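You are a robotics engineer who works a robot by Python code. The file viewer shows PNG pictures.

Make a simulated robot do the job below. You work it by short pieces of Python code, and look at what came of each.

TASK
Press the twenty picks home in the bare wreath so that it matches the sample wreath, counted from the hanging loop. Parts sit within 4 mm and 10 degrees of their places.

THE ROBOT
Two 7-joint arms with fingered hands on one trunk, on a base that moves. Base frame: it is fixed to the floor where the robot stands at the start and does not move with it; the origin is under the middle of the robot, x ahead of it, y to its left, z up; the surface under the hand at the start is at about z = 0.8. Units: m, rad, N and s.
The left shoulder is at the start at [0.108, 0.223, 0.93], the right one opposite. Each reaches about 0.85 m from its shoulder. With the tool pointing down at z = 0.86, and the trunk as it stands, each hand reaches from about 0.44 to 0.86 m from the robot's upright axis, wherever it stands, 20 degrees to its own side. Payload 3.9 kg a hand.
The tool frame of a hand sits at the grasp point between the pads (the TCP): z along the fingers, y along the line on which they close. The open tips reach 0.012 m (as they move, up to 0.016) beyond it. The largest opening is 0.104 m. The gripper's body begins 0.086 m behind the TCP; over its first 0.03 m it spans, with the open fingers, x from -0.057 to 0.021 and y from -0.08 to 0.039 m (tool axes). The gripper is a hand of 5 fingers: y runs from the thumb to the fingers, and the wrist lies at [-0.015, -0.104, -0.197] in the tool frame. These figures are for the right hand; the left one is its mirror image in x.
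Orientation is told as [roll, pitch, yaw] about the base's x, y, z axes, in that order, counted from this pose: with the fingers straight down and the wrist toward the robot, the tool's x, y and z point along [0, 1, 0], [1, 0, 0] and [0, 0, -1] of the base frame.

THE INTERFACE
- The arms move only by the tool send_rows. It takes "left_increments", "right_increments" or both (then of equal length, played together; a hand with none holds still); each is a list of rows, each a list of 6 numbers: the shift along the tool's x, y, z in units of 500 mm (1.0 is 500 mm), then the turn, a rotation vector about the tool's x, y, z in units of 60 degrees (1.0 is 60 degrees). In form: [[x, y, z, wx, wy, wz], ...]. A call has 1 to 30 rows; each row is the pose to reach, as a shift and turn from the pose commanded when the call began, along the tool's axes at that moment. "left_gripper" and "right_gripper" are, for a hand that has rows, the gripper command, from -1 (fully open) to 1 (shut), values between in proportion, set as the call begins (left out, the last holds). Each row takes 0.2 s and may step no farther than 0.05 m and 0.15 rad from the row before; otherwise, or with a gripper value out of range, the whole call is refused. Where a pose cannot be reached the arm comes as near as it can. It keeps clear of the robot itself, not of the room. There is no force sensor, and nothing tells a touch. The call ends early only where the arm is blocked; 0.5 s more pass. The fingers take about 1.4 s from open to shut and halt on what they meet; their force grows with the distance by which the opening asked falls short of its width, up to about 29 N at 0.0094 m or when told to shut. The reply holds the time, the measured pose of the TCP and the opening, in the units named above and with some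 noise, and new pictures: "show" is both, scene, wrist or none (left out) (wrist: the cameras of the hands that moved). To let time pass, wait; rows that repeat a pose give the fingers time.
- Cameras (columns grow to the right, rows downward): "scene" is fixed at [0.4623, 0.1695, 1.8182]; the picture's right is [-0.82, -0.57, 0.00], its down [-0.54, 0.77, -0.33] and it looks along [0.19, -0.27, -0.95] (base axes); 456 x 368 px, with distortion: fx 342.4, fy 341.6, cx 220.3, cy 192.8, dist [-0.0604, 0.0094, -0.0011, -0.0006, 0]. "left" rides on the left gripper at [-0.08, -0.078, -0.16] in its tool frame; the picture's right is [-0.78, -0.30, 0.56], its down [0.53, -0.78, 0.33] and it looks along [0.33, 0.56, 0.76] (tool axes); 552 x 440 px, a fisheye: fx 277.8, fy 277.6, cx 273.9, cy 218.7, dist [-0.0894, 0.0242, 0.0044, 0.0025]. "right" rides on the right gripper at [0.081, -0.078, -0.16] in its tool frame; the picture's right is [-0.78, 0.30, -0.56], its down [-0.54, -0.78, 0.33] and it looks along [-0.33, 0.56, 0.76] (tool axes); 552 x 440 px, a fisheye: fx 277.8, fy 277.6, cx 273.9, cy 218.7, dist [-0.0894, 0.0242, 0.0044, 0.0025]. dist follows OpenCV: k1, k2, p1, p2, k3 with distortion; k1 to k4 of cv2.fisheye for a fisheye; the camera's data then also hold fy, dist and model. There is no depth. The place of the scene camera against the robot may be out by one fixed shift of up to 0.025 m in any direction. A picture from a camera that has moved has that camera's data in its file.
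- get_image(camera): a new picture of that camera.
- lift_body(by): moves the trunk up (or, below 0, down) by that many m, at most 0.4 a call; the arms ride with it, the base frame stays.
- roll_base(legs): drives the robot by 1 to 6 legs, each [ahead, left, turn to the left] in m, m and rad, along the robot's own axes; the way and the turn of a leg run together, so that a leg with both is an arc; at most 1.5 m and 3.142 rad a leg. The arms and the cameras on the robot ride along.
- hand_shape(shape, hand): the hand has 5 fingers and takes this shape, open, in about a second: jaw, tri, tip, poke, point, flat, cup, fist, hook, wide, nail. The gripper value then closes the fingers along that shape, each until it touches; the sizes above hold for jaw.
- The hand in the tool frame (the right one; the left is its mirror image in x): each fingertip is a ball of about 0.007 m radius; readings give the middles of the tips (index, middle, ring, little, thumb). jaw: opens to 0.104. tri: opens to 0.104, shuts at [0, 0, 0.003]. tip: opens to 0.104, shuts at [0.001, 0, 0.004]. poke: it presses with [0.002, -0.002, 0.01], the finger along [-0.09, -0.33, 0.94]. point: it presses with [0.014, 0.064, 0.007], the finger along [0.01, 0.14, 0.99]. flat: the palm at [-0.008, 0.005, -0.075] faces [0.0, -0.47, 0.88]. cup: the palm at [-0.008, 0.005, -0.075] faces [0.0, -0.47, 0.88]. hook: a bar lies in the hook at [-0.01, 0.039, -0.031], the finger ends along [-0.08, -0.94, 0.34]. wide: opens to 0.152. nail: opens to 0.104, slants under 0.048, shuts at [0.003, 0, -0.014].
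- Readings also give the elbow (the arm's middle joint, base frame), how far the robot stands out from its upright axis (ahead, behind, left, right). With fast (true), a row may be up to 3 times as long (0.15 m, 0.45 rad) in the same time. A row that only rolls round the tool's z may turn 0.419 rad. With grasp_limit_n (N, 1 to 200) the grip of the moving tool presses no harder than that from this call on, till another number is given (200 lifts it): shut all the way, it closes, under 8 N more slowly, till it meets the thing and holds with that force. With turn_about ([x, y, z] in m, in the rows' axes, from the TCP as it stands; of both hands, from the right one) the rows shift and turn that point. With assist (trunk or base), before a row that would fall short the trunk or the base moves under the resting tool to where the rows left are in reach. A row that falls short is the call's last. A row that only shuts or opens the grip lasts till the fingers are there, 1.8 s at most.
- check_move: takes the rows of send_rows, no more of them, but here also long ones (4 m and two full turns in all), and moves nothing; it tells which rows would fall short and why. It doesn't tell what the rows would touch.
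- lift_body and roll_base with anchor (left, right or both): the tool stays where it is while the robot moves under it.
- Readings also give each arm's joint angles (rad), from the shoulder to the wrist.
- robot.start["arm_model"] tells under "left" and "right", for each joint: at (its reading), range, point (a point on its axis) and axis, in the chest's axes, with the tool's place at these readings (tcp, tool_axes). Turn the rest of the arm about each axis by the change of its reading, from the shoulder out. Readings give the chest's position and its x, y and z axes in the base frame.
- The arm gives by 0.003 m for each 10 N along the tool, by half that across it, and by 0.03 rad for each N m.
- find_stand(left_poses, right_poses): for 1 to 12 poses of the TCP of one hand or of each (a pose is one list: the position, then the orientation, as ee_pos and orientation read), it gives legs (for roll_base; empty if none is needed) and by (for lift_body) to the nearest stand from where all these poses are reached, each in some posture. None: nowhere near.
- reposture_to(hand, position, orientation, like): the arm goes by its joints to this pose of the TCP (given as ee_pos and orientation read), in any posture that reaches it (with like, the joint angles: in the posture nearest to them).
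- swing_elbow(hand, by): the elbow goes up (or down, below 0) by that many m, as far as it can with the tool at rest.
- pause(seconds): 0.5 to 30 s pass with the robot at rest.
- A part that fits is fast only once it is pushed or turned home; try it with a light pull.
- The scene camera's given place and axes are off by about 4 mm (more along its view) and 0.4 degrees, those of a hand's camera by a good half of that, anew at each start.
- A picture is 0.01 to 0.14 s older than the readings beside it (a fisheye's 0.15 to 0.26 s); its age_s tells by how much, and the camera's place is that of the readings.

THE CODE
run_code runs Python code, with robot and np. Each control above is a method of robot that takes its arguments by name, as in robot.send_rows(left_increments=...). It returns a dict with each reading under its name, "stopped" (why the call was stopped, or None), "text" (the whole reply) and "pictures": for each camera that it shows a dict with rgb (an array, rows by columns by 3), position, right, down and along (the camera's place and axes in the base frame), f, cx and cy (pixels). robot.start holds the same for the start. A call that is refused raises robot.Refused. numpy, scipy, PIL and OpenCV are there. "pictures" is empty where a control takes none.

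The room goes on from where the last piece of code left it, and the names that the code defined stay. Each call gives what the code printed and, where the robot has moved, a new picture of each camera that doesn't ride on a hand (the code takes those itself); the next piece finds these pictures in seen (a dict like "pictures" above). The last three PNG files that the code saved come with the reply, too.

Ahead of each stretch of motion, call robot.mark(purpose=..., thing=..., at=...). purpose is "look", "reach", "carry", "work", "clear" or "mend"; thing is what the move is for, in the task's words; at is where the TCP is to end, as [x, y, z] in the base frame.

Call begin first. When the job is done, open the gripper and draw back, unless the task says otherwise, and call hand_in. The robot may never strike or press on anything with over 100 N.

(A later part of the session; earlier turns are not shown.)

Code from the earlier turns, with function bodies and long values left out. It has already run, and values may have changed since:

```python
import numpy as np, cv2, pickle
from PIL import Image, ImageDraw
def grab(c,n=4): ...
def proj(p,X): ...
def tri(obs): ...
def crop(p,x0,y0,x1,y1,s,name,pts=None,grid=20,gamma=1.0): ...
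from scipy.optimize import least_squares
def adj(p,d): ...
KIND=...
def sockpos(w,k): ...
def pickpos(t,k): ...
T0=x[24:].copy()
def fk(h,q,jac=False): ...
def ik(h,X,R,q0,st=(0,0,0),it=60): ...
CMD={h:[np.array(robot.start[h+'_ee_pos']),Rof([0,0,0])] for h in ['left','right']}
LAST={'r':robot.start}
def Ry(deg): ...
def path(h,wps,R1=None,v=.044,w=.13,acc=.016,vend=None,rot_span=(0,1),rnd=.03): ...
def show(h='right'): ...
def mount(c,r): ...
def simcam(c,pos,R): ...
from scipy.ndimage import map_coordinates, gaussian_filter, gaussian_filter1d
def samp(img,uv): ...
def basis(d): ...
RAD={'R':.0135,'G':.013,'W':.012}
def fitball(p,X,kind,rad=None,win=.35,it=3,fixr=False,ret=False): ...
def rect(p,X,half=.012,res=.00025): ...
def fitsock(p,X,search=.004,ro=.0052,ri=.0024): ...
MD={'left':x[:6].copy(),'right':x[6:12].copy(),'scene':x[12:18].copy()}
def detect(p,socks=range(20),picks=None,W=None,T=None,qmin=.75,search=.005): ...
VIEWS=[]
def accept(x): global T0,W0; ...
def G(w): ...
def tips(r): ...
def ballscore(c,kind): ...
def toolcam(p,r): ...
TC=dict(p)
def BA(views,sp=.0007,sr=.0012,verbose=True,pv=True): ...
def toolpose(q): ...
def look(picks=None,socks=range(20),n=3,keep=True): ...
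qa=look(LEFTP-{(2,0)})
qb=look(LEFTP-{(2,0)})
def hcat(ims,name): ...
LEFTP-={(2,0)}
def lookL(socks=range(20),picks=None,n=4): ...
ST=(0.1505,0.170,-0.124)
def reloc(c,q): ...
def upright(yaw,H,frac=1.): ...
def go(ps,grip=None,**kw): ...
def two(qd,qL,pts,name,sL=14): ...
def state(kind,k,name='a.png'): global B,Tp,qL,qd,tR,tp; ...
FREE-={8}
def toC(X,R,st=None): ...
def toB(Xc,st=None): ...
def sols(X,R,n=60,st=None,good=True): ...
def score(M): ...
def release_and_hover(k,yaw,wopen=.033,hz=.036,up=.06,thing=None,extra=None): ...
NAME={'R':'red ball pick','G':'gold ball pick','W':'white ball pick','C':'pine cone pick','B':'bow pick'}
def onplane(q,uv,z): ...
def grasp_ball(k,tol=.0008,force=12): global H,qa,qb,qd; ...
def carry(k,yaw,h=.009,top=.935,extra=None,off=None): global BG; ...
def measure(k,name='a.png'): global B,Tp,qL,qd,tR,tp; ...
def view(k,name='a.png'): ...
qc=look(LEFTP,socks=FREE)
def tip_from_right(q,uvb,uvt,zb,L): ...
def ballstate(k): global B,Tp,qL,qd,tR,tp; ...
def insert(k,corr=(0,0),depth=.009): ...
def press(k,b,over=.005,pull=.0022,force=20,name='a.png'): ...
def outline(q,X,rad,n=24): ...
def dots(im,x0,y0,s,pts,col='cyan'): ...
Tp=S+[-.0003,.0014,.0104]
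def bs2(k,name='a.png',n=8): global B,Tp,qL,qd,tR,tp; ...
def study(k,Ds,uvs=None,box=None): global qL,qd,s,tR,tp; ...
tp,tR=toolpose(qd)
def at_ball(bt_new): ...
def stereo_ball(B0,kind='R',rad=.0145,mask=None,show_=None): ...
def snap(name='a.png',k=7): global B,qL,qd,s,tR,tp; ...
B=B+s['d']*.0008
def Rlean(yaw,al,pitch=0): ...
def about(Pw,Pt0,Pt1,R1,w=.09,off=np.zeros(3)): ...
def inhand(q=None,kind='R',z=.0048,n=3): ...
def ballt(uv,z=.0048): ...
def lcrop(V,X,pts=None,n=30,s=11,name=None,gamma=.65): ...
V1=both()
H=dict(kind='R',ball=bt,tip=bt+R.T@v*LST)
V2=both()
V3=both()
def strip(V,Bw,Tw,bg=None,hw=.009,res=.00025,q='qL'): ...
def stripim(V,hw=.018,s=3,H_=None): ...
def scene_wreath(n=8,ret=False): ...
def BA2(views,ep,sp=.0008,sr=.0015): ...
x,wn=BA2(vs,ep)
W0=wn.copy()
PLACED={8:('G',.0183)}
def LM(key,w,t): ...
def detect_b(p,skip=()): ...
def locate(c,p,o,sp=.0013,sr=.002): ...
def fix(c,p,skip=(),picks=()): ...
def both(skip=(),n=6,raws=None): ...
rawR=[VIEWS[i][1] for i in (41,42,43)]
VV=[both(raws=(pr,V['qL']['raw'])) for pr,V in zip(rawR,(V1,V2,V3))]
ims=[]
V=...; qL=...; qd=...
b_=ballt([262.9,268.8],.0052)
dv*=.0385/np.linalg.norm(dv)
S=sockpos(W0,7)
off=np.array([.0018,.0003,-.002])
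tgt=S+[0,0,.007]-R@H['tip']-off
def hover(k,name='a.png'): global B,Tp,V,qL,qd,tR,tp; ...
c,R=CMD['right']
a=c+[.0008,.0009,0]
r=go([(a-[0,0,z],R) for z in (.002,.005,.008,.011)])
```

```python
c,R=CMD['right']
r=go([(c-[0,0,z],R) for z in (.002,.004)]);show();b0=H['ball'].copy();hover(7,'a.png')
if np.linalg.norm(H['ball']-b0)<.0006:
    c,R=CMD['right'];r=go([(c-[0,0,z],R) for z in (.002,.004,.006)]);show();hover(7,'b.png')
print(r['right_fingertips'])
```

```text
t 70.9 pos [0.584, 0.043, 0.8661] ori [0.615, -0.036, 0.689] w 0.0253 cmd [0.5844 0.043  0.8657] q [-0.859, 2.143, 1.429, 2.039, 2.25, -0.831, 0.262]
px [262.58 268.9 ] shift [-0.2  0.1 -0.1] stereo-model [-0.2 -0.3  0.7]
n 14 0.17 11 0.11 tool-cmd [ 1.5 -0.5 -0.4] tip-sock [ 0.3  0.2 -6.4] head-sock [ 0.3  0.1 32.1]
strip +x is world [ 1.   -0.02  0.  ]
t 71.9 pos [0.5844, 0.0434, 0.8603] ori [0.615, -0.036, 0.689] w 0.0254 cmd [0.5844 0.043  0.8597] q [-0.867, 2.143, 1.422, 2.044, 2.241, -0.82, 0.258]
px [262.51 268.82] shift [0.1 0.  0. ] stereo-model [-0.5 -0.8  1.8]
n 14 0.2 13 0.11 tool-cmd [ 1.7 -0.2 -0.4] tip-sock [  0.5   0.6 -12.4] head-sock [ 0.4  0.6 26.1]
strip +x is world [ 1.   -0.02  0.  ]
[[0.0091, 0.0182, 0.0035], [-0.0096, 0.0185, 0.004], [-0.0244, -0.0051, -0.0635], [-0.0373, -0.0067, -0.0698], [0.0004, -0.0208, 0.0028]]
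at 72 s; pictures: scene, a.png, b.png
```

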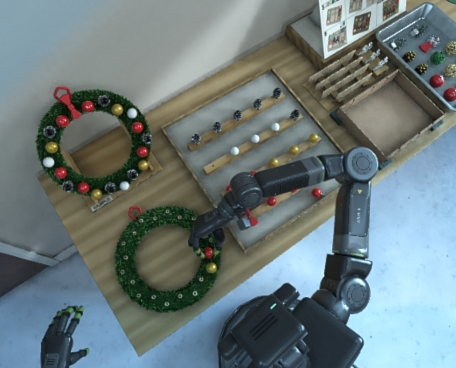

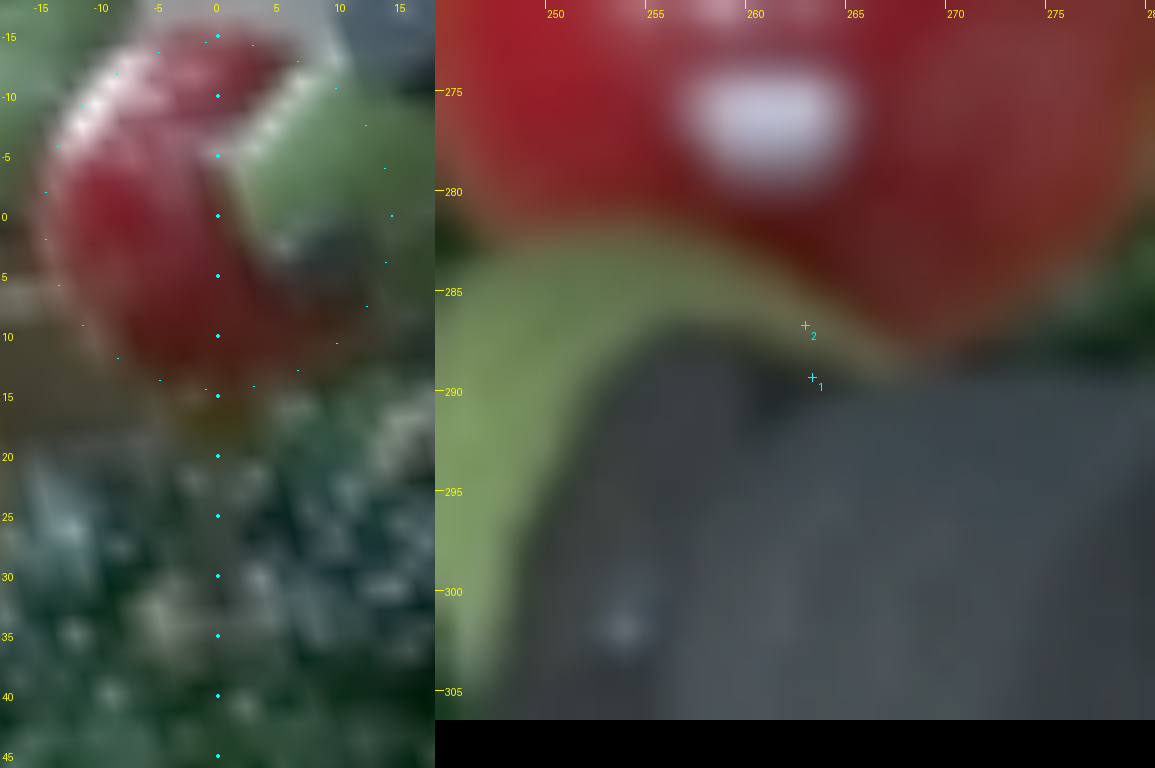

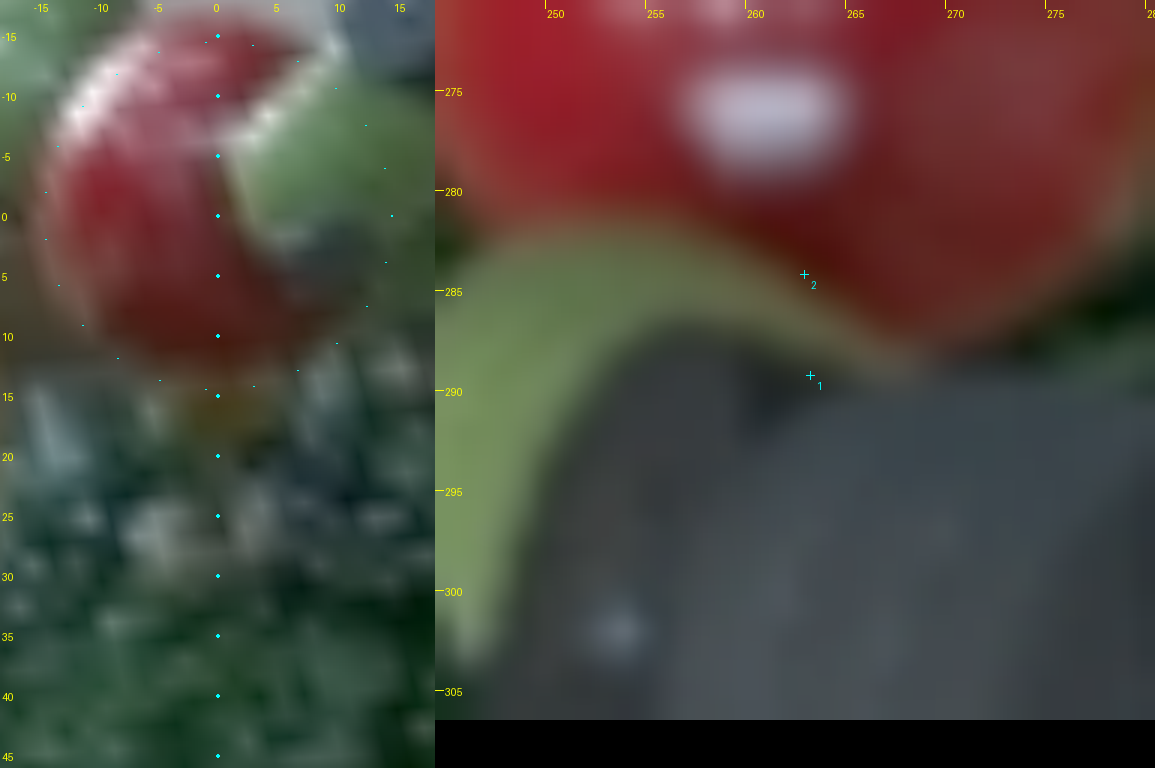

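```python
c,R=CMD['right'];R1=Ry(40);EQt=np.array([.0011,-.0006,.0058])
off=tp-c;Pt0=tR.T@(B-tp)
ps=about(B,Pt0,EQt,R1,w=.11);n=len(ps);dz=np.array([-.0005,-.0004,-.004])
ps=[(c.copy(),R.copy())]+[(p_+dz*min(1,(i+1)/n),R_) for i,(p_,R_) in enumerate(ps)]
r=go(ps,G(.035));show();print(r['right_fingertips'])
V=both(skip=(7,));qd,qL,tp,tR=V['qd'],V['qL'],V['tp'],V['tR'];B,s,dr=stereo_ball(S+[0,0,.021]);print('ball-sock',(B-S)*1e3,'in tool',tR.T@(B-tp)*1e3,s['uv'],dr,len(qd['o']),qd['rms'])
u=proj(qL,B)[0].astype(int)
hcat([crop(qd,205,220,305,310,7,None,gamma=.6,grid=10,pts=proj(qd,[S])),dots(crop(qL,u[0]-21,u[1]-18,u[0]+27,u[1]+24,15,None,gamma=.6,grid=5,pts=proj(qL,[S])),u[0]-21,u[1]-18,15,outline(qL,B,.0145))],'a.png')
```

```text
t 74.6 pos [0.5854, 0.0443, 0.8563] ori [0.002, 0.003, 0.701] w 0.0357 cmd [0.5835 0.0438 0.8566] q [-0.524, 2.33, 1.29, 2.239, 1.703, -0.934, 0.654]
[[0.0091, 0.0252, 0.0039], [-0.0089, 0.0254, 0.0036], [-0.0245, -0.0065, -0.0557], [-0.036, -0.0085, -0.0621], [0.0001, -0.025, 0.0027]]
ball-sock [-0.8999  0.1956 27.6204] in tool [ 1.2317 -1.4714  0.0115] [263.5233 267.37  ] 0.002724357670131239 10 0.1272229759660299
at 75 s; pictures: scene, a.png
```

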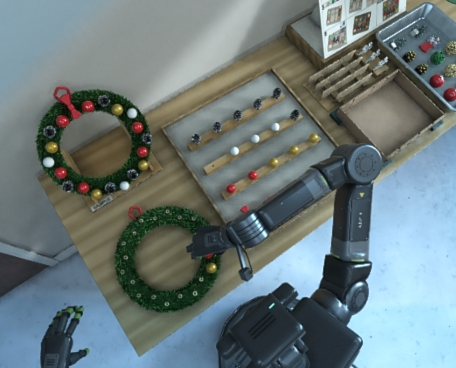

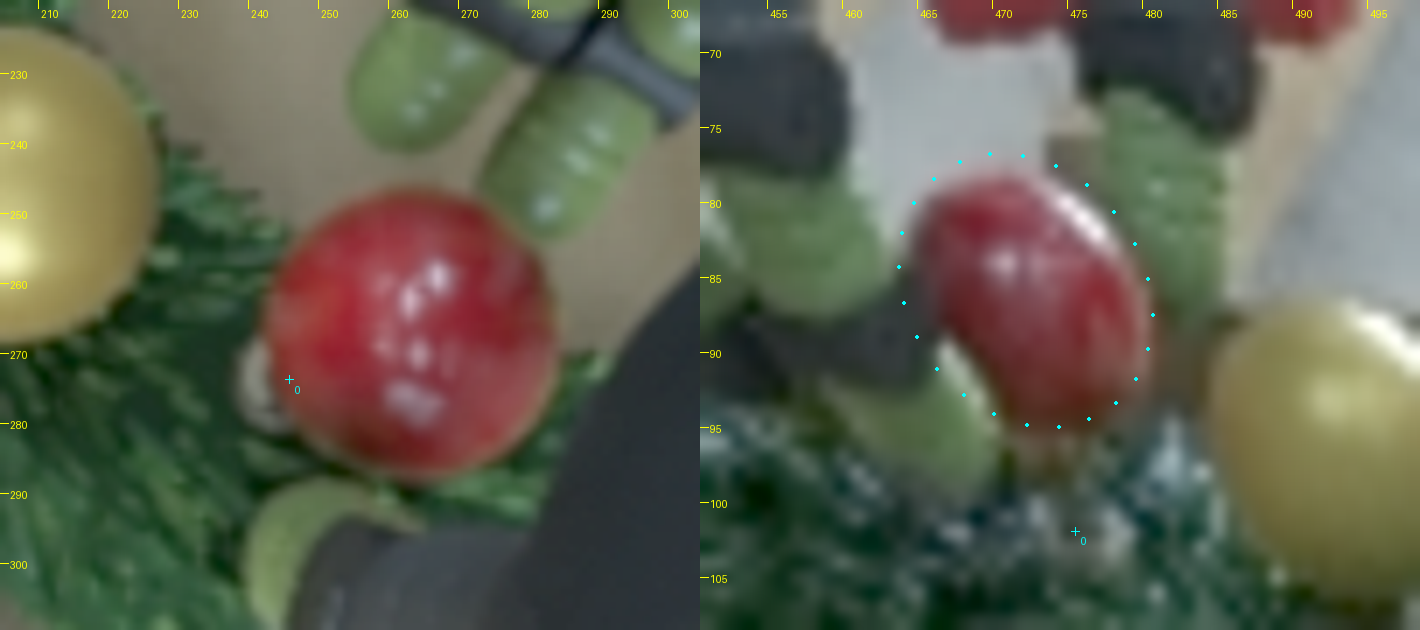

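```python
B=qd['position']+s['d']*((B-qd['position'])@s['d']+.0015);bt=tR.T@(B-tp);print(bt,(B-S)*1e3)
robot.mark(purpose='work',thing='press the red ball pick home in socket 7',at=(S+[0,0,.024]).tolist())
c,R=CMD['right'];a=c+tR@(bt-np.array([.001,-.0007,.0062]));go(path('right',[a]))
r=go([(a,R)],G(.017),grasp_limit_n=20);show();print(r['right_fingertips'])
s,tc=inhand();H.update(ball=ballt(s['uv'],.0062));H['tip']=H['ball']+[0,0,.0385];hover(7,'a.png')
c,R=CMD['right'];dz=(B-S)[2]-.0183
r=go([(c-[0,0,z],R) for z in np.linspace(0,dz+.0045,6)[1:]]);show();print(r['right_fingertips']);hover(7,'b.png');Vp=V
```

```text
[ 0.0006 -0.0009  0.0013] [-0.0642  0.1295 26.3766]
t 76.7 pos [0.5838, 0.0426, 0.8615] ori [0.004, 0.003, 0.701] w 0.0218 cmd [0.5836 0.0435 0.8615] q [-0.518, 2.33, 1.295, 2.232, 1.721, -0.941, 0.644]
[[0.0095, 0.0175, 0.0032], [-0.0088, 0.0183, 0.0029], [-0.0245, -0.007, -0.0612], [-0.0355, -0.009, -0.0672], [0.0005, -0.0193, 0.003]]
px [260.34 268.4 ] shift [0. 0. 0.] stereo-model [ 0.2 -0.  -0.3]
n 12 0.17 12 0.13 tool-cmd [ 0.9 -0.1 -1.2] tip-sock [ -0.4  -0.8 -12.7] head-sock [-0.2 -0.7 25.8]
strip +x is world [ 1.   -0.02 -0.  ]
t 78.3 pos [0.5845, 0.0436, 0.853] ori [0.004, 0.002, 0.701] w 0.0221 cmd [0.5836 0.0435 0.8495] q [-0.527, 2.33, 1.278, 2.244, 1.689, -0.922, 0.66]
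[[0.0095, 0.0175, 0.0032], [-0.01, 0.017, 0.0033], [-0.0248, -0.0046, -0.065], [-0.0374, -0.0063, -0.07], [-0.0013, -0.0184, 0.002]]
px [260.96 267.86] shift [-0.2  0.5 -0.3] stereo-model [-0.7  0.   1. ]
n 12 0.13 11 0.12 tool-cmd [ 1.3 -0.1  2. ] tip-sock [  0.6  -0.5 -21.2] head-sock [ 0.6 -0.5 17.3]
strip +x is world [ 1.   -0.02 -0.  ]
at 78 s; pictures: scene, a.png, b.png
```

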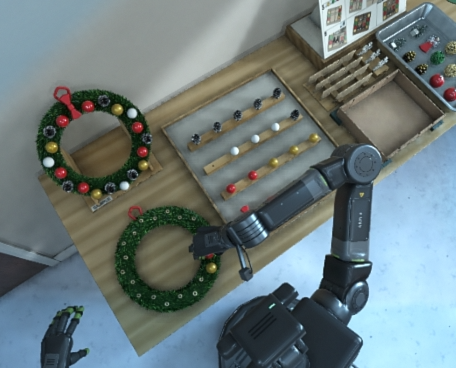

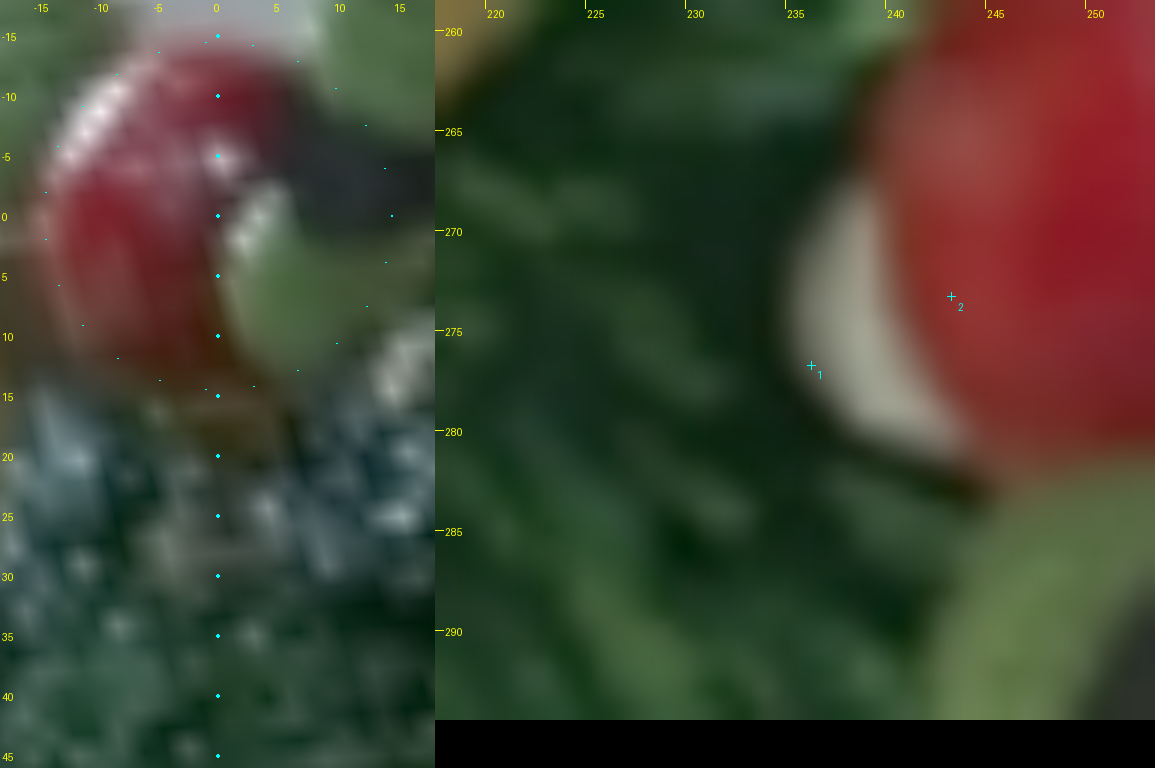

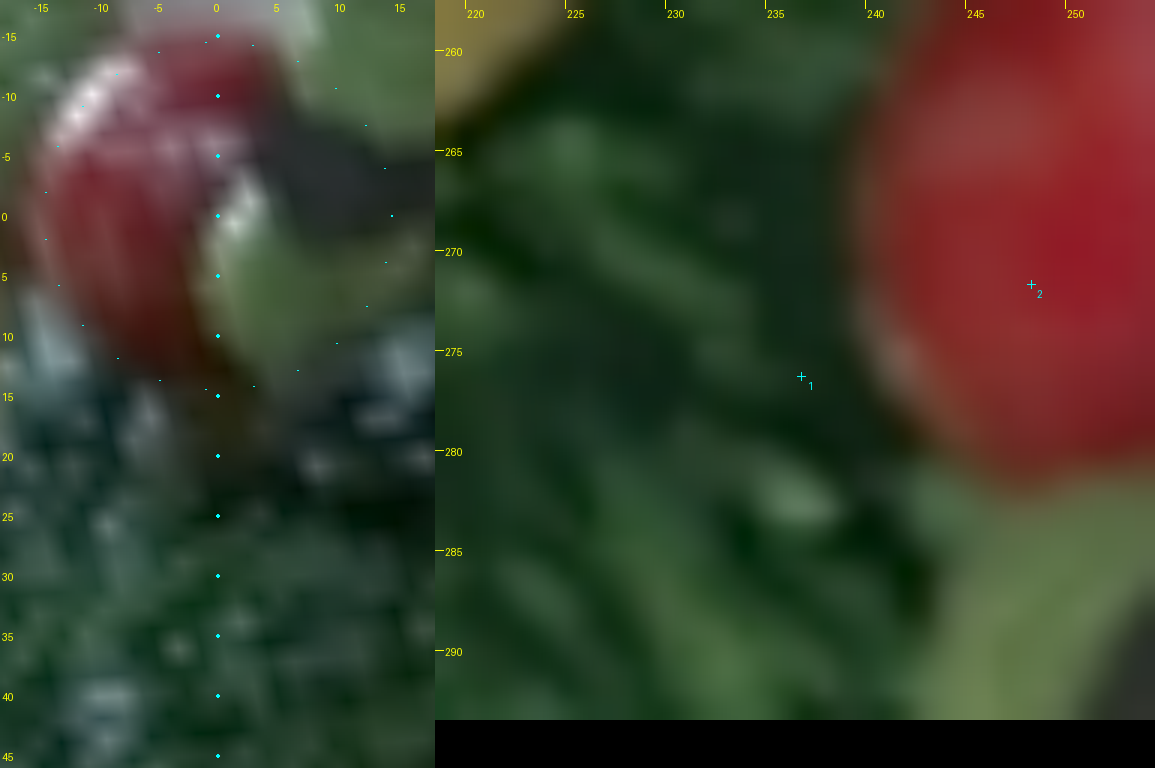

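```python
c,R=CMD['right']
r=go([(c+[0,0,z],R) for z in (-.0018,-.0018,.001,.0035,.0057)]);show();print(r['right_fingertips']);hover(7,'a.png')
print('left cam rel. wreath',Vp['qL']['position'],qL['position'])
for k in Vp['qL']['o']:
    if k in qL['o']:print(k,(qL['o'][k]['uv']-Vp['qL']['o'][k]['uv']).round(2),end=' ')
hcat([crop(q_,455,70,525,140,9,None,gamma=.65,grid=10) for q_ in (Vp['qL'],qL)],'b.png')
```

```text
t 80.3 pos [0.583, 0.0434, 0.8536] ori [0.004, 0.003, 0.701] w 0.0228 cmd [0.5836 0.0435 0.8552] q [-0.522, 2.33, 1.278, 2.243, 1.7, -0.923, 0.656]
[[0.0093, 0.0179, 0.0046], [-0.0092, 0.0176, 0.0043], [-0.0248, -0.0046, -0.065], [-0.0374, -0.0063, -0.07], [0.0003, -0.0202, 0.0016]]
px [260.13 268.25] shift [ 0.3 -0.4  0.4] stereo-model [0. 0. 0.]
n 12 0.18 12 0.13 tool-cmd [ 1.3  0.1 -2.7] tip-sock [  0.   -0.3 -20.5] head-sock [ 0.2 -0.3 18. ]
strip +x is world [ 1.   -0.02 -0.  ]
left cam rel. wreath [0.5942 0.4737 1.0047] [0.5941 0.4744 1.0056]
('s', 9) [-0.05  0.24] ('s', 10) [-0.02  0.12] ('s', 11) [0.14 0.16] ('s', 12) [0.07 0.14] ('s', 13) [0.2  0.18] ('s', 14) [0.44 0.24] ('s', 15) [0.41 0.14] ('s', 16) [0.71 0.29] ('s', 17) [0.61 0.18] ('s', 18) [0.53 0.35] ('b', 8) [0.17 0.22]
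at 80 s; pictures: scene, a.png, b.png
```

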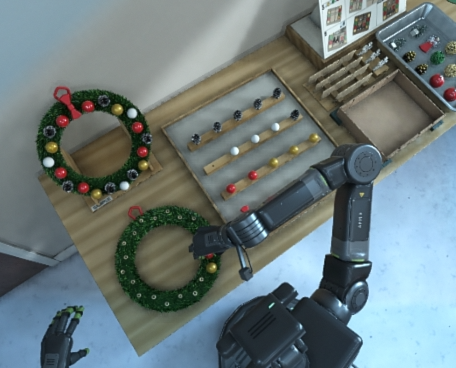

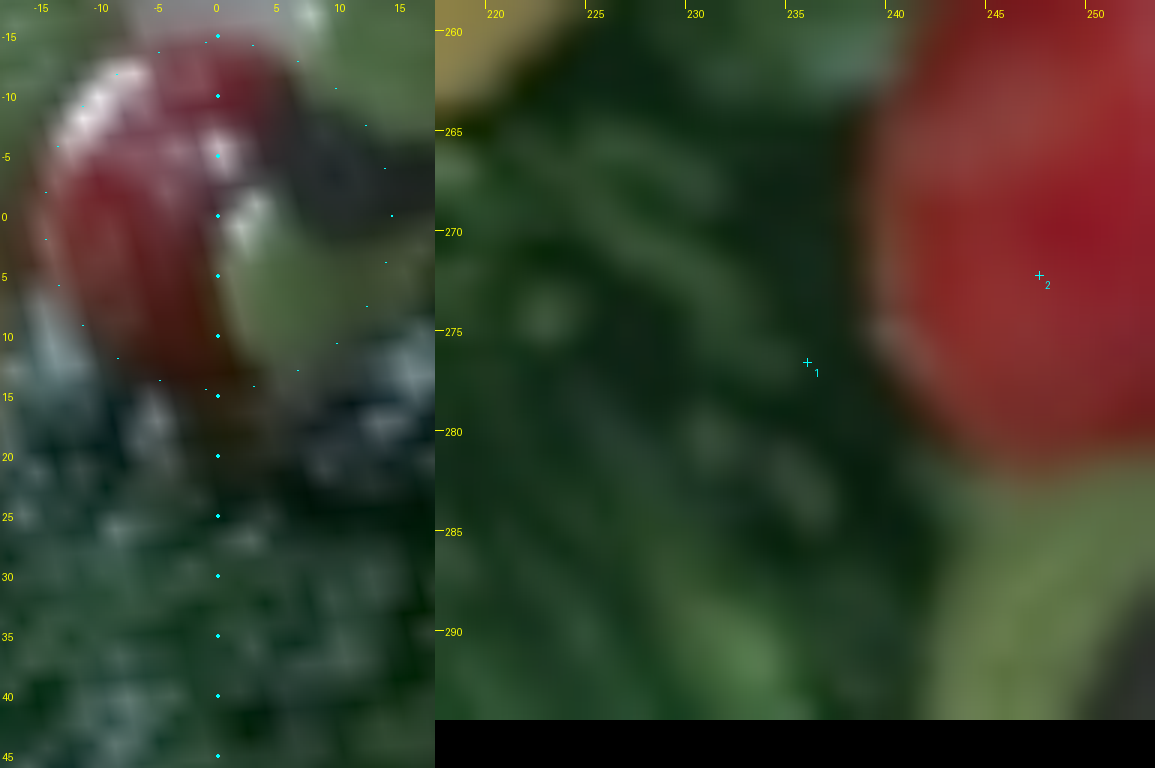

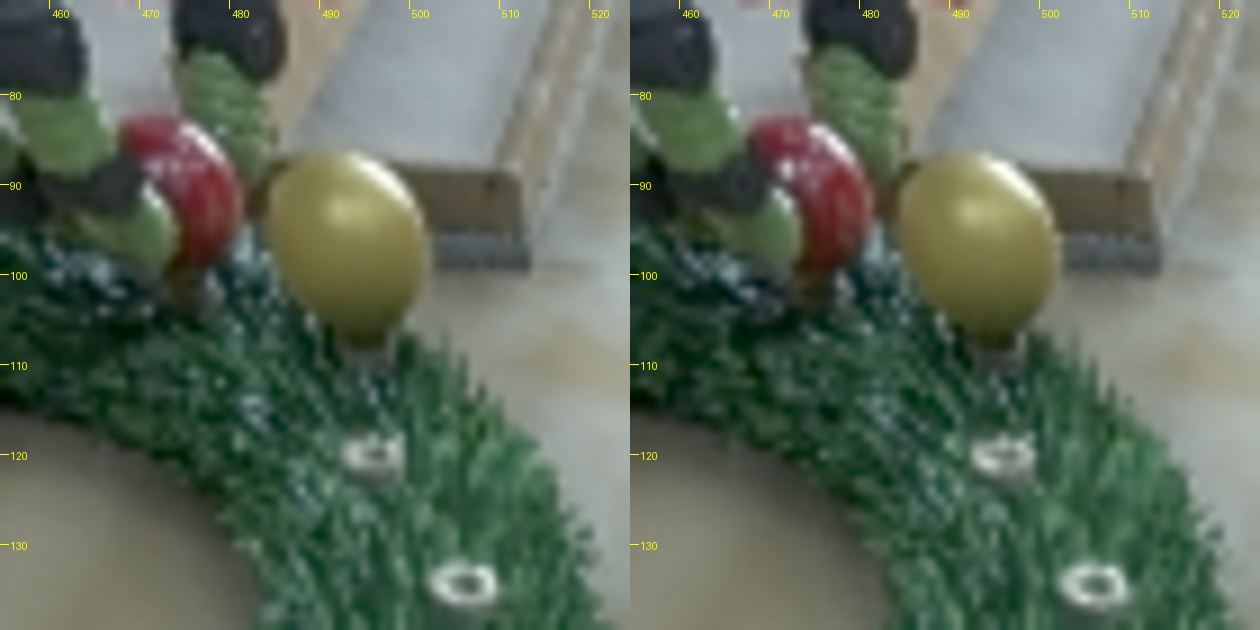

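```python
FREE-={7};PLACED[7]=('R',.0183)
X=pickpos(T0,(2,4));c,Rc=CMD['right']
robot.mark(purpose='reach',thing='pine cone pick',at=(X+[0,0,.004]).tolist())
ps=[(c.copy(),Rc.copy())]+path('right',[np.r_[c[:2],.94],np.r_[X[:2],.96]],Ry(-5),rnd=.04,rot_span=(.12,.9))
r=go(ps,G(.034),grasp_limit_n=6);show();print(r['right_elbow'])
q=np.array(r['right_joint angles']);qf=q.copy();qf[0]+=np.pi;qf[1]=np.pi-q[1];qf[2]-=np.pi
tgt=X+[0,0,.085];q2_,e,m,el=ik('right',tgt,Ry(-5),qf,ST,it=10);print(qf,q2_,e)
for f in np.linspace(0,1,9):
    x_,R_=fk('right',q+(q2_-q)*f);print(toB(x_).round(3),end=' ')
```

```text
t 85.7 pos [0.6146, -0.4893, 0.9586] ori [0.004, 0.0, -0.087] w 0.0353 cmd [ 0.6144 -0.4886  0.96  ] q [-0.339, 1.859, 1.204, 1.094, 1.719, -1.473, -0.236]
[0.2697, -0.383, 1.0054]
[ 2.8026  1.2826 -1.9376  1.094   1.719  -1.473  -0.236 ] [ 2.7602  1.3203 -1.9557  1.1356  1.7209 -1.415  -0.2368] 2.237726045655905e-16
[ 0.611 -0.485  0.967] [ 0.56  -0.527  0.966] [ 0.524 -0.552  0.941] [ 0.512 -0.559  0.906] [ 0.526 -0.549  0.875] [ 0.556 -0.528  0.861] [ 0.589 -0.505  0.869] [ 0.612 -0.489  0.896] [ 0.614 -0.489  0.938]
at 86 s; pictures: scene
```

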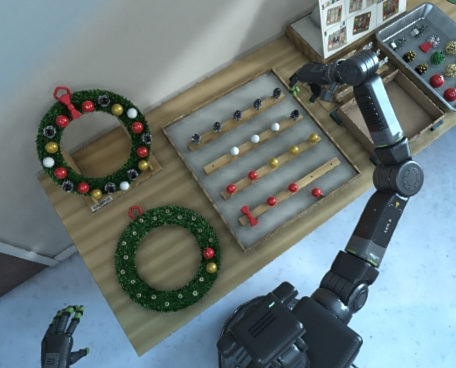

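```python
r=go(path('right',[X+[0,0,.042]]));show()
def looktray(n=4,skip=()):
    p=grab('right',n);q=adj(p,MD['right']);o=detect(q,socks=[],picks=LEFTP-set(skip));e=np.zeros(6);rms=-1
    if len(o)>=1:q,e,rms=locate('right',p,o,sp=.0009,sr=.0013)
    q.update(o=o,e=e,rms=rms,raw=p);return q
qd=looktray();tp,tR=toolpose(qd);print(list(qd['o']),(qd['e']*1e3).round(1),qd['rms'],(tp-CMD['right'][0])*1e3,tR.T@(X-tp)*1e3)
def axisview(q,X0,z0=.828,z1=.882,hw=.02,s=3):
    Bw=np.r_[X0[:2],z1-.018];I,_,a,l,lat=strip({'q':q},Bw,Bw-[0,0,.03],hw=hw,q='q')
    im=Image.fromarray((255*(I/255)**.7).astype(np.uint8)).resize((I.shape[1]*s,I.shape[0]*s),Image.BICUBIC);d=ImageDraw.Draw(im);cx=I.shape[1]*s/2
    for z in range(825,885,5):
        y=(z1-z/1000)/.00025*s;d.text((2,y-5),str(z),fill='yellow');d.ellipse([cx-1.5,y-1.5,cx+1.5,y+1.5],fill='cyan')
    for x_ in range(-15,16,5):d.text((cx+x_*4*s-4,2),str(x_),fill='yellow')
    return im
qL1_,_,_=locate(*VIEWS[2]);qLn=lookL(socks=FREE)
hcat([axisview(qL1_,pickpos(T0,(3,0))),axisview(qLn,pickpos(T0,(3,0))),axisview(qd,X)],'a.png')
crop(qd,0,0,552,440,2,'b.png',grid=50,pts=proj(qd,[X,X-[0,0,.021]]))
```

```text
t 86.9 pos [0.6152, -0.4892, 0.8917] ori [0.004, 0.001, -0.087] w 0.0353 cmd [ 0.6144 -0.4886  0.8947] q [-0.393, 1.744, 1.145, 1.244, 1.707, -1.34, -0.204]
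[('p', (1, 2)), ('p', (2, 1)), ('p', (2, 2)), ('p', (1, 3)), ('p', (1, 4)), ('p', (2, 3))] [ 0.9  0.2 -2.   0.2 -0.1  0.7] 0.07508336438558601 [ 0.4294 -0.2552 -0.5757] [ 0.0419 -0.4124 41.4252]
at 87 s; pictures: scene, a.png, b.png
```

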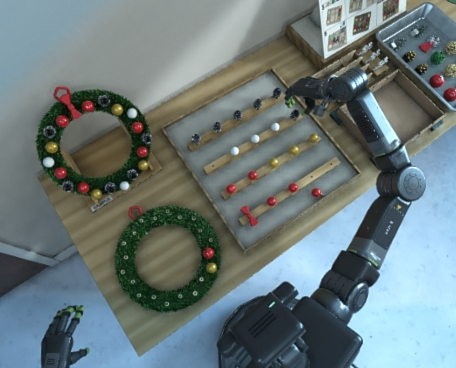

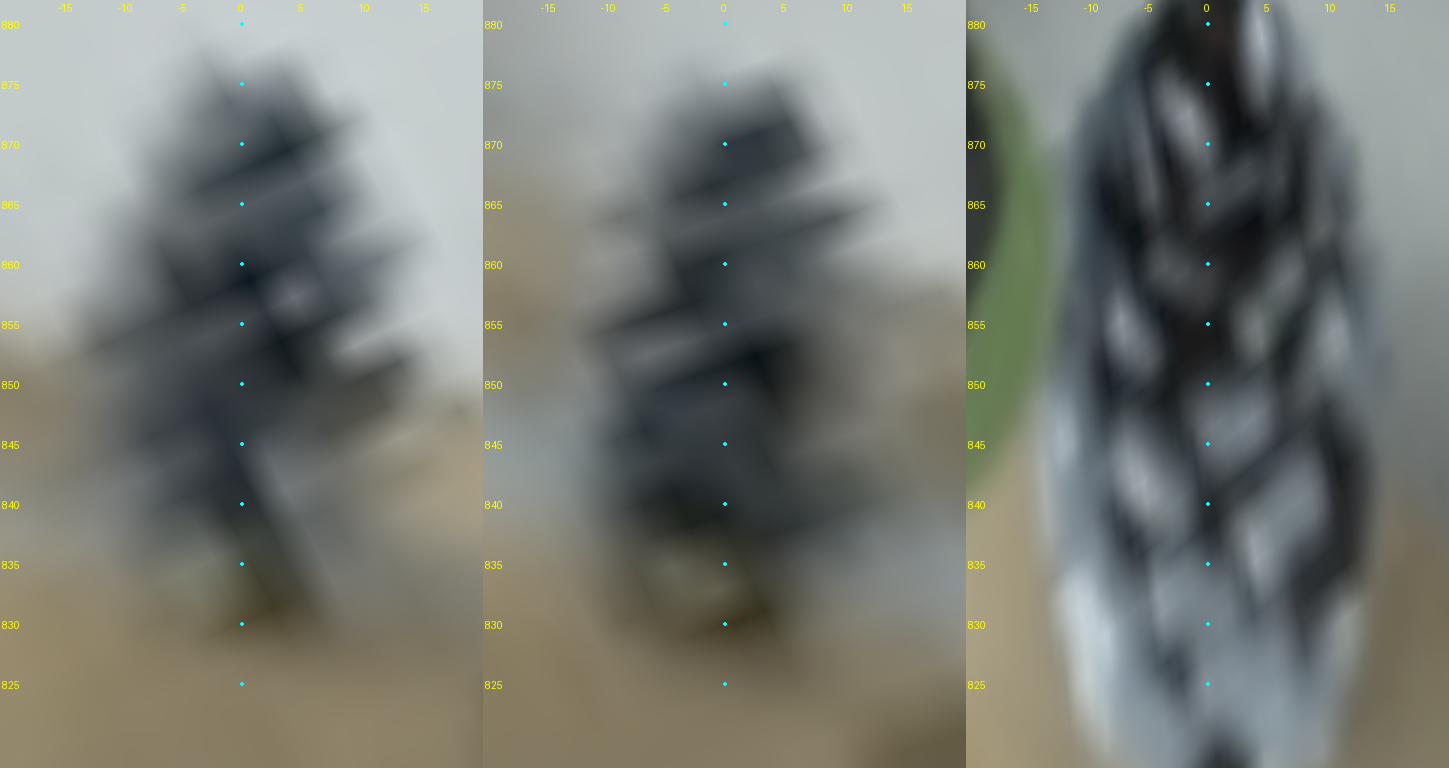

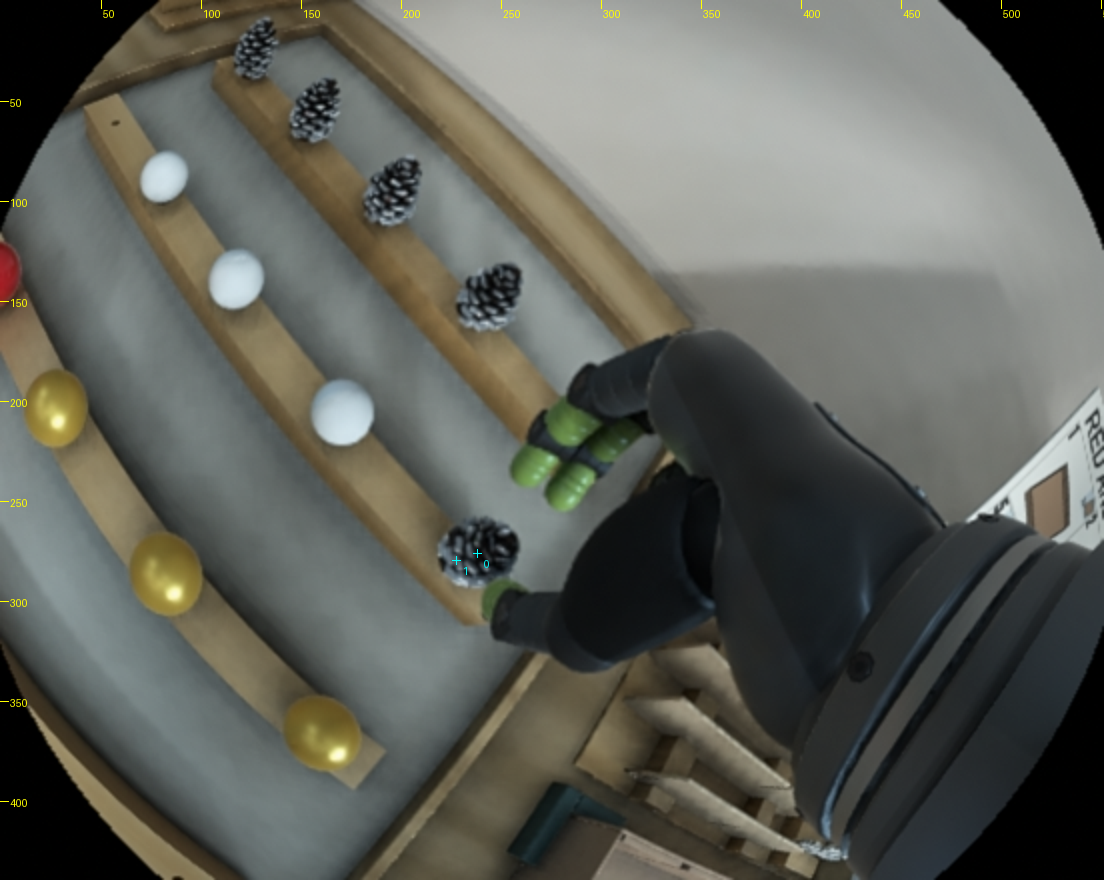

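```python
EQ={'R':np.array([.0011,-.0007,.0058]),'G':np.array([.0011,-.0007,.0058]),'W':np.array([.0011,-.0007,.0055]),'C':np.array([.001,-.0007,.0035])}
CAP={'R':.0205,'G':.0205,'W':.0175,'C':.015};LEN={'R':.0385,'G':.0385,'W':.037,'C':.0385}
def refpos(k):
    X=pickpos(T0,k).copy()
    if KIND[k]=='C':X[2]=T0[5]
    return X
def pshift(a,b,box=(246,252,278,284)):
    x0,y0,x1,y1=box;g=lambda p:cv2.resize(cv2.cvtColor(p['rgb'],cv2.COLOR_RGB2GRAY).astype(np.float32)[y0-8:y1+8,x0-8:x1+8],None,fx=5,fy=5,interpolation=cv2.INTER_CUBIC)
    A,B_=g(a),g(b);m=cv2.matchTemplate(B_,A[40:-40,40:-40],cv2.TM_CCOEFF_NORMED);j,i=np.unravel_index(m.argmax(),m.shape);return np.array([i-40,j-40])/5,round(float(m.max()),2)
def take(k,force=7,lift=.034):
    global qd,qa,qb,qc,H
    kind=KIND[k];X=refpos(k);tp,tR=toolpose(qd);Xm=X
    if kind in 'RGW':s=fitball(qd,X,kind);Xm=onplane(qd,s['uv'],X[2])
    d=tR@(tR.T@(Xm-tp)-EQ[kind]);go(path('right',[CMD['right'][0]+d]))
    qa=looktray(skip=[k]);tp,tR=toolpose(qa);Xa=X
    if kind in 'RGW':sa=fitball(qa,X,kind);Xa=onplane(qa,sa['uv'],X[2]);print('open px',sa['uv'].round(1),end=' ')
    e=tR.T@(Xa-tp)-EQ[kind];print('n',len(qa['o']),'err',(e*1e3).round(1),'tool-cmd',((tp-CMD['right'][0])*1e3).round(1))
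    c,R=CMD['right']
    if np.hypot(*e[:2])>.0011 or abs(e[2])>.0018: go([(c+tR@e,R)]);c=CMD['right'][0];e=e*0;qa=looktray(skip=[k]);print('corrected')
    r=go([(c,R),(c,R)],G(CAP[kind]),grasp_limit_n=force);LEFTP.discard(k);qb=looktray();print('closed',r['right_grip_width'],np.array(r['right_fingertips'])[[0,1,4],1]*1e3)
    H=dict(kind=kind,ball=EQ[kind]+e)
    robot.mark(purpose='carry',thing=f'{NAME[kind]} to socket {GOAL[0]}',at=(sockpos(W0,GOAL[0])+[0,0,.024]).tolist())
    r=go([(c+[0,0,z],R) for z in np.array([.12,.3,.53,.77,1])*lift]);qc=looktray(n=8);print('lifted',r['right_grip_width'],np.array(r['right_fingertips'])[[0,1,4],1]*1e3)
    if kind in 'RGW':
        s,tc=inhand(qc,kind);H['ball']=ballt(s['uv'],H['ball'][2]);print('closed px',inhand(qb,kind)[0]['uv'].round(1),'lifted px',s['uv'].round(1))
    else:print('shift on closing',pshift(qa,qb),'on lifting',pshift(qb,qc))
    H['tip']=H['ball']+[0,0,LEN[kind]];tc=adj(TC,MD['right']);u=proj(tc,H['tip'])[0];print('tip px if straight',u.round(1),H['ball']*1e3)
    v=u.round().astype(int);hcat([crop(qb,225,230,300,305,8,None,gamma=.7,grid=0),crop(qc,v[0]-12,v[1]-12,v[0]+13,v[1]+13,24,None,gamma=.8,grid=2,pts=[u])],'a.png')
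GOAL=[6];take((2,4),force=8)
```

```text
n 6 err [-0.  -0.7  2.5] tool-cmd [ 1.1 -0.3  2. ]
corrected
closed 0.018 [ 15.5  14.3 -14.5]
lifted 0.0148 [ 13.1  13.9 -13.1]
shift on closing (array([-7.2, -2.2]), 0.39) on lifting (array([-2.2, -3.2]), 0.47)
tip px if straight [237.  276.1] [ 1.  -0.7  3.5]
at 91 s; pictures: scene, a.png
```

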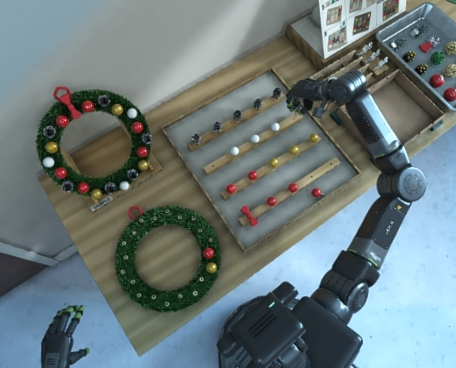

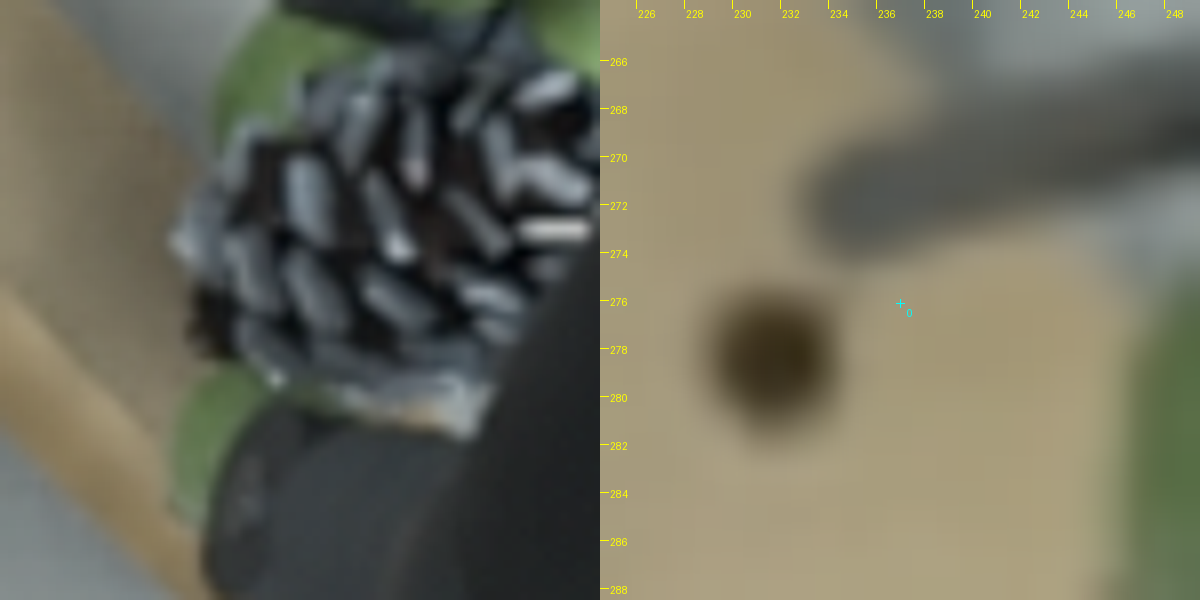

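```python
print(LAST['r']['right_fingertips'])
hcat([crop(q_,222,222,312,312,5,None,gamma=.7,grid=10) for q_ in (qa,qb,qc)],'a.png')
qLn=lookL(socks=FREE,n=8);tp,tR=toolpose(qc);u=proj(qLn,tp)[0].astype(int);ps_=grab('scene',8);v=proj(adj(ps_,MD['scene']),tp)[0].astype(int)
hcat([crop(qLn,u[0]-16,max(u[1]-16,0),u[0]+16,u[1]+20,20,None,gamma=.7,grid=5),crop(ps_,v[0]-16,v[1]-16,v[0]+16,v[1]+20,20,None,gamma=.6,grid=5)],'b.png')
```

```text
[[0.0081, 0.0131, 0.0041], [-0.0081, 0.0139, 0.0028], [-0.0244, -0.0071, -0.0593], [-0.0358, -0.0079, -0.0652], [0.0, -0.0131, 0.0028]]
at 91 s; pictures: a.png, b.png
```

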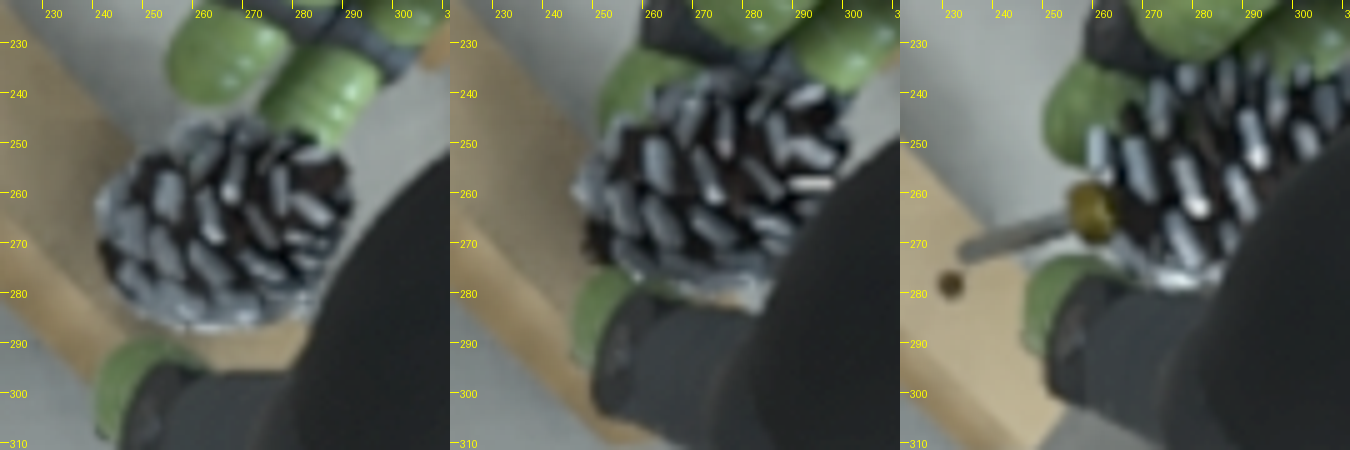

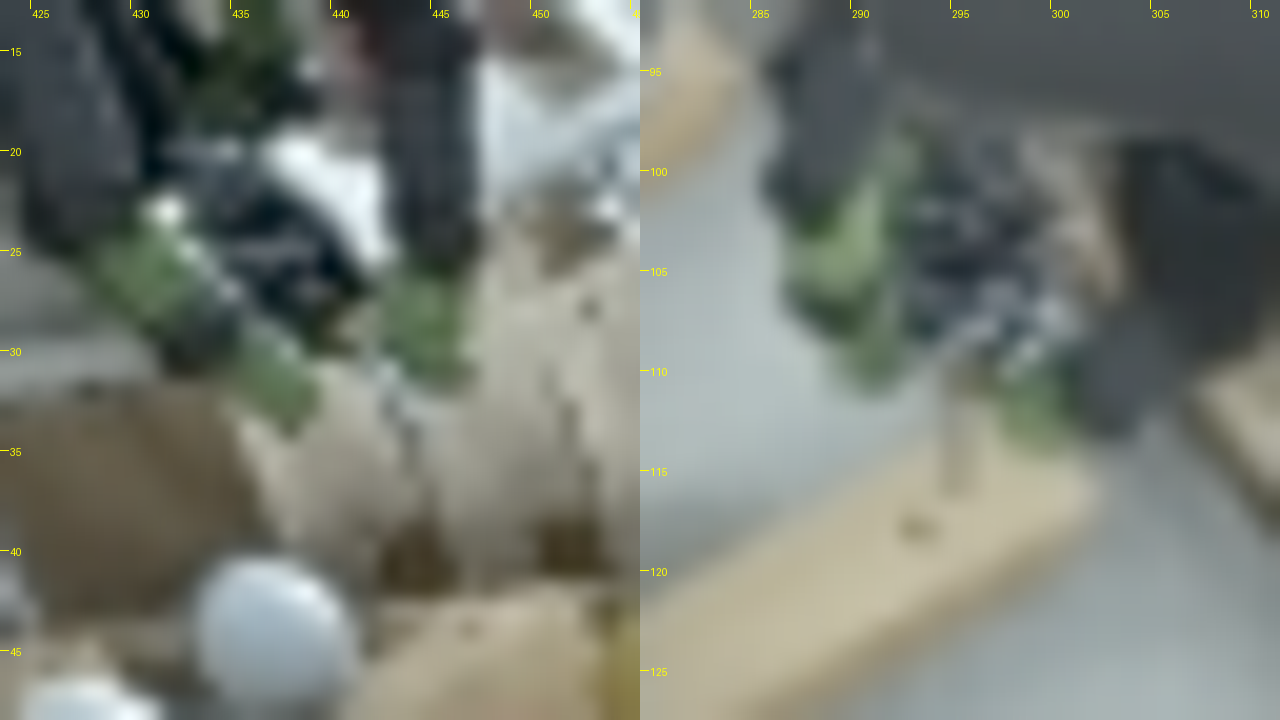

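```python
def fithole(q,X,search=.004):
    c,xx,yy,uv=rect(q,X,.005+search);s_=-c.mean(2).astype(np.float32);g=np.arange(-.005,.005+1e-9,.00025);r_=np.hypot(*np.meshgrid(g,g));px=np.linalg.norm(X-q['position'])/q['f']
    T=gaussian_filter((r_<.0022)*1.,.7*px/.00025).astype(np.float32);m=cv2.matchTemplate(s_,T,cv2.TM_CCOEFF_NORMED);j,i=np.unravel_index(m.argmax(),m.shape)
    if min(i,j)==0 or max(i,j)==len(m)-1:return None
    di=.5*(m[j,i-1]-m[j,i+1])/(m[j,i-1]-2*m[j,i]+m[j,i+1]);dj=.5*(m[j-1,i]-m[j+1,i])/(m[j-1,i]-2*m[j,i]+m[j+1,i]);Y=X+np.array([i+di-(len(m)-1)/2,j+dj-(len(m)-1)/2,0])*.00025
    return dict(uv=proj(q,Y)[0],X=Y,q=float(m.max()))
def holepos(k,t=None):
    t=T0 if t is None else t;return np.r_[pickpos(t,k)[:2],t[5]-.0185]
_LM=LM
def LM(key,w,t):
    if key[0]=='h':return holepos(key[1],t)
    if key[0]=='b':return sockpos(w,key[1])+[0,0,PLACED[key[1]][1]]
    return sockpos(w,key[1]) if key[0]=='s' else pickpos(t,key[1])
qs=adj(ps_,MD['scene']);Hh=holepos((2,4))
for q_,nm in ((qc,'right'),(qs,'scene')):
    for k in [(2,4),(2,0),(0,3),(0,4)]:
        if 5<proj(q_,holepos(k))[0].min():
            h=fithole(q_,holepos(k));print(nm,k,h and (((h['X']-holepos(k))*1e3).round(1),round(h['q'],2)))
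ds=fithole(qs,Hh)['uv']-proj(qs,Hh)[0];print(ds)
tp,tR=toolpose(qc)
Tp,rr=tri([(qc,np.array([234.0,272.2])),(qs,np.array([295.3,116.0])-ds)]);print('tip',tR.T@(Tp-tp)*1e3,(Tp-Hh)*1e3,rr,proj(qLn,Tp))
Cb,rr=tri([(qc,np.array([257.3,264.7])),(qs,np.array([295.4,110.2])-ds)]);print('collar',tR.T@(Cb-tp)*1e3,rr,np.linalg.norm(Cb-Tp),proj(qLn,Cb))
hcat([crop(qc,228,250,278,285,16,None,gamma=.7,grid=5,pts=proj(qc,[Tp,Cb])),crop(ps_,289,104,303,121,33,None,gamma=1.0,grid=2,pts=proj(qs,[Tp,Cb,Hh])+ds)],'a.png')
```

```text
right (2, 4) (array([ 0.3, -0.1,  0. ]), 0.94)
right (2, 0) (array([0.5, 0.2, 0. ]), 0.97)
right (0, 3) (array([ 1.2, -1.9,  0. ]), 0.21)
right (0, 4) None
scene (2, 4) (array([0.1, 0.8, 0. ]), 0.96)
scene (2, 0) (array([0.5, 0.9, 0. ]), 0.97)
scene (0, 3) (array([1.5, 0.6, 0. ]), 0.97)
scene (0, 4) (array([1.7, 0.6, 0. ]), 0.93)
[-0.1624  0.1513]
tip [14.4537 -9.6628 15.0432] [-6.9466 14.0866 37.1435] [array([-0.1,  0. ]), array([-0., -0.])] [[444.9578  33.791 ]]
collar [4.1899 0.0966 3.9815] [array([ 0.6, -0.2]), array([-0. ,  0.1])] 0.017970887881443787 [[441.228   30.7179]]
at 91 s; pictures: a.png
```

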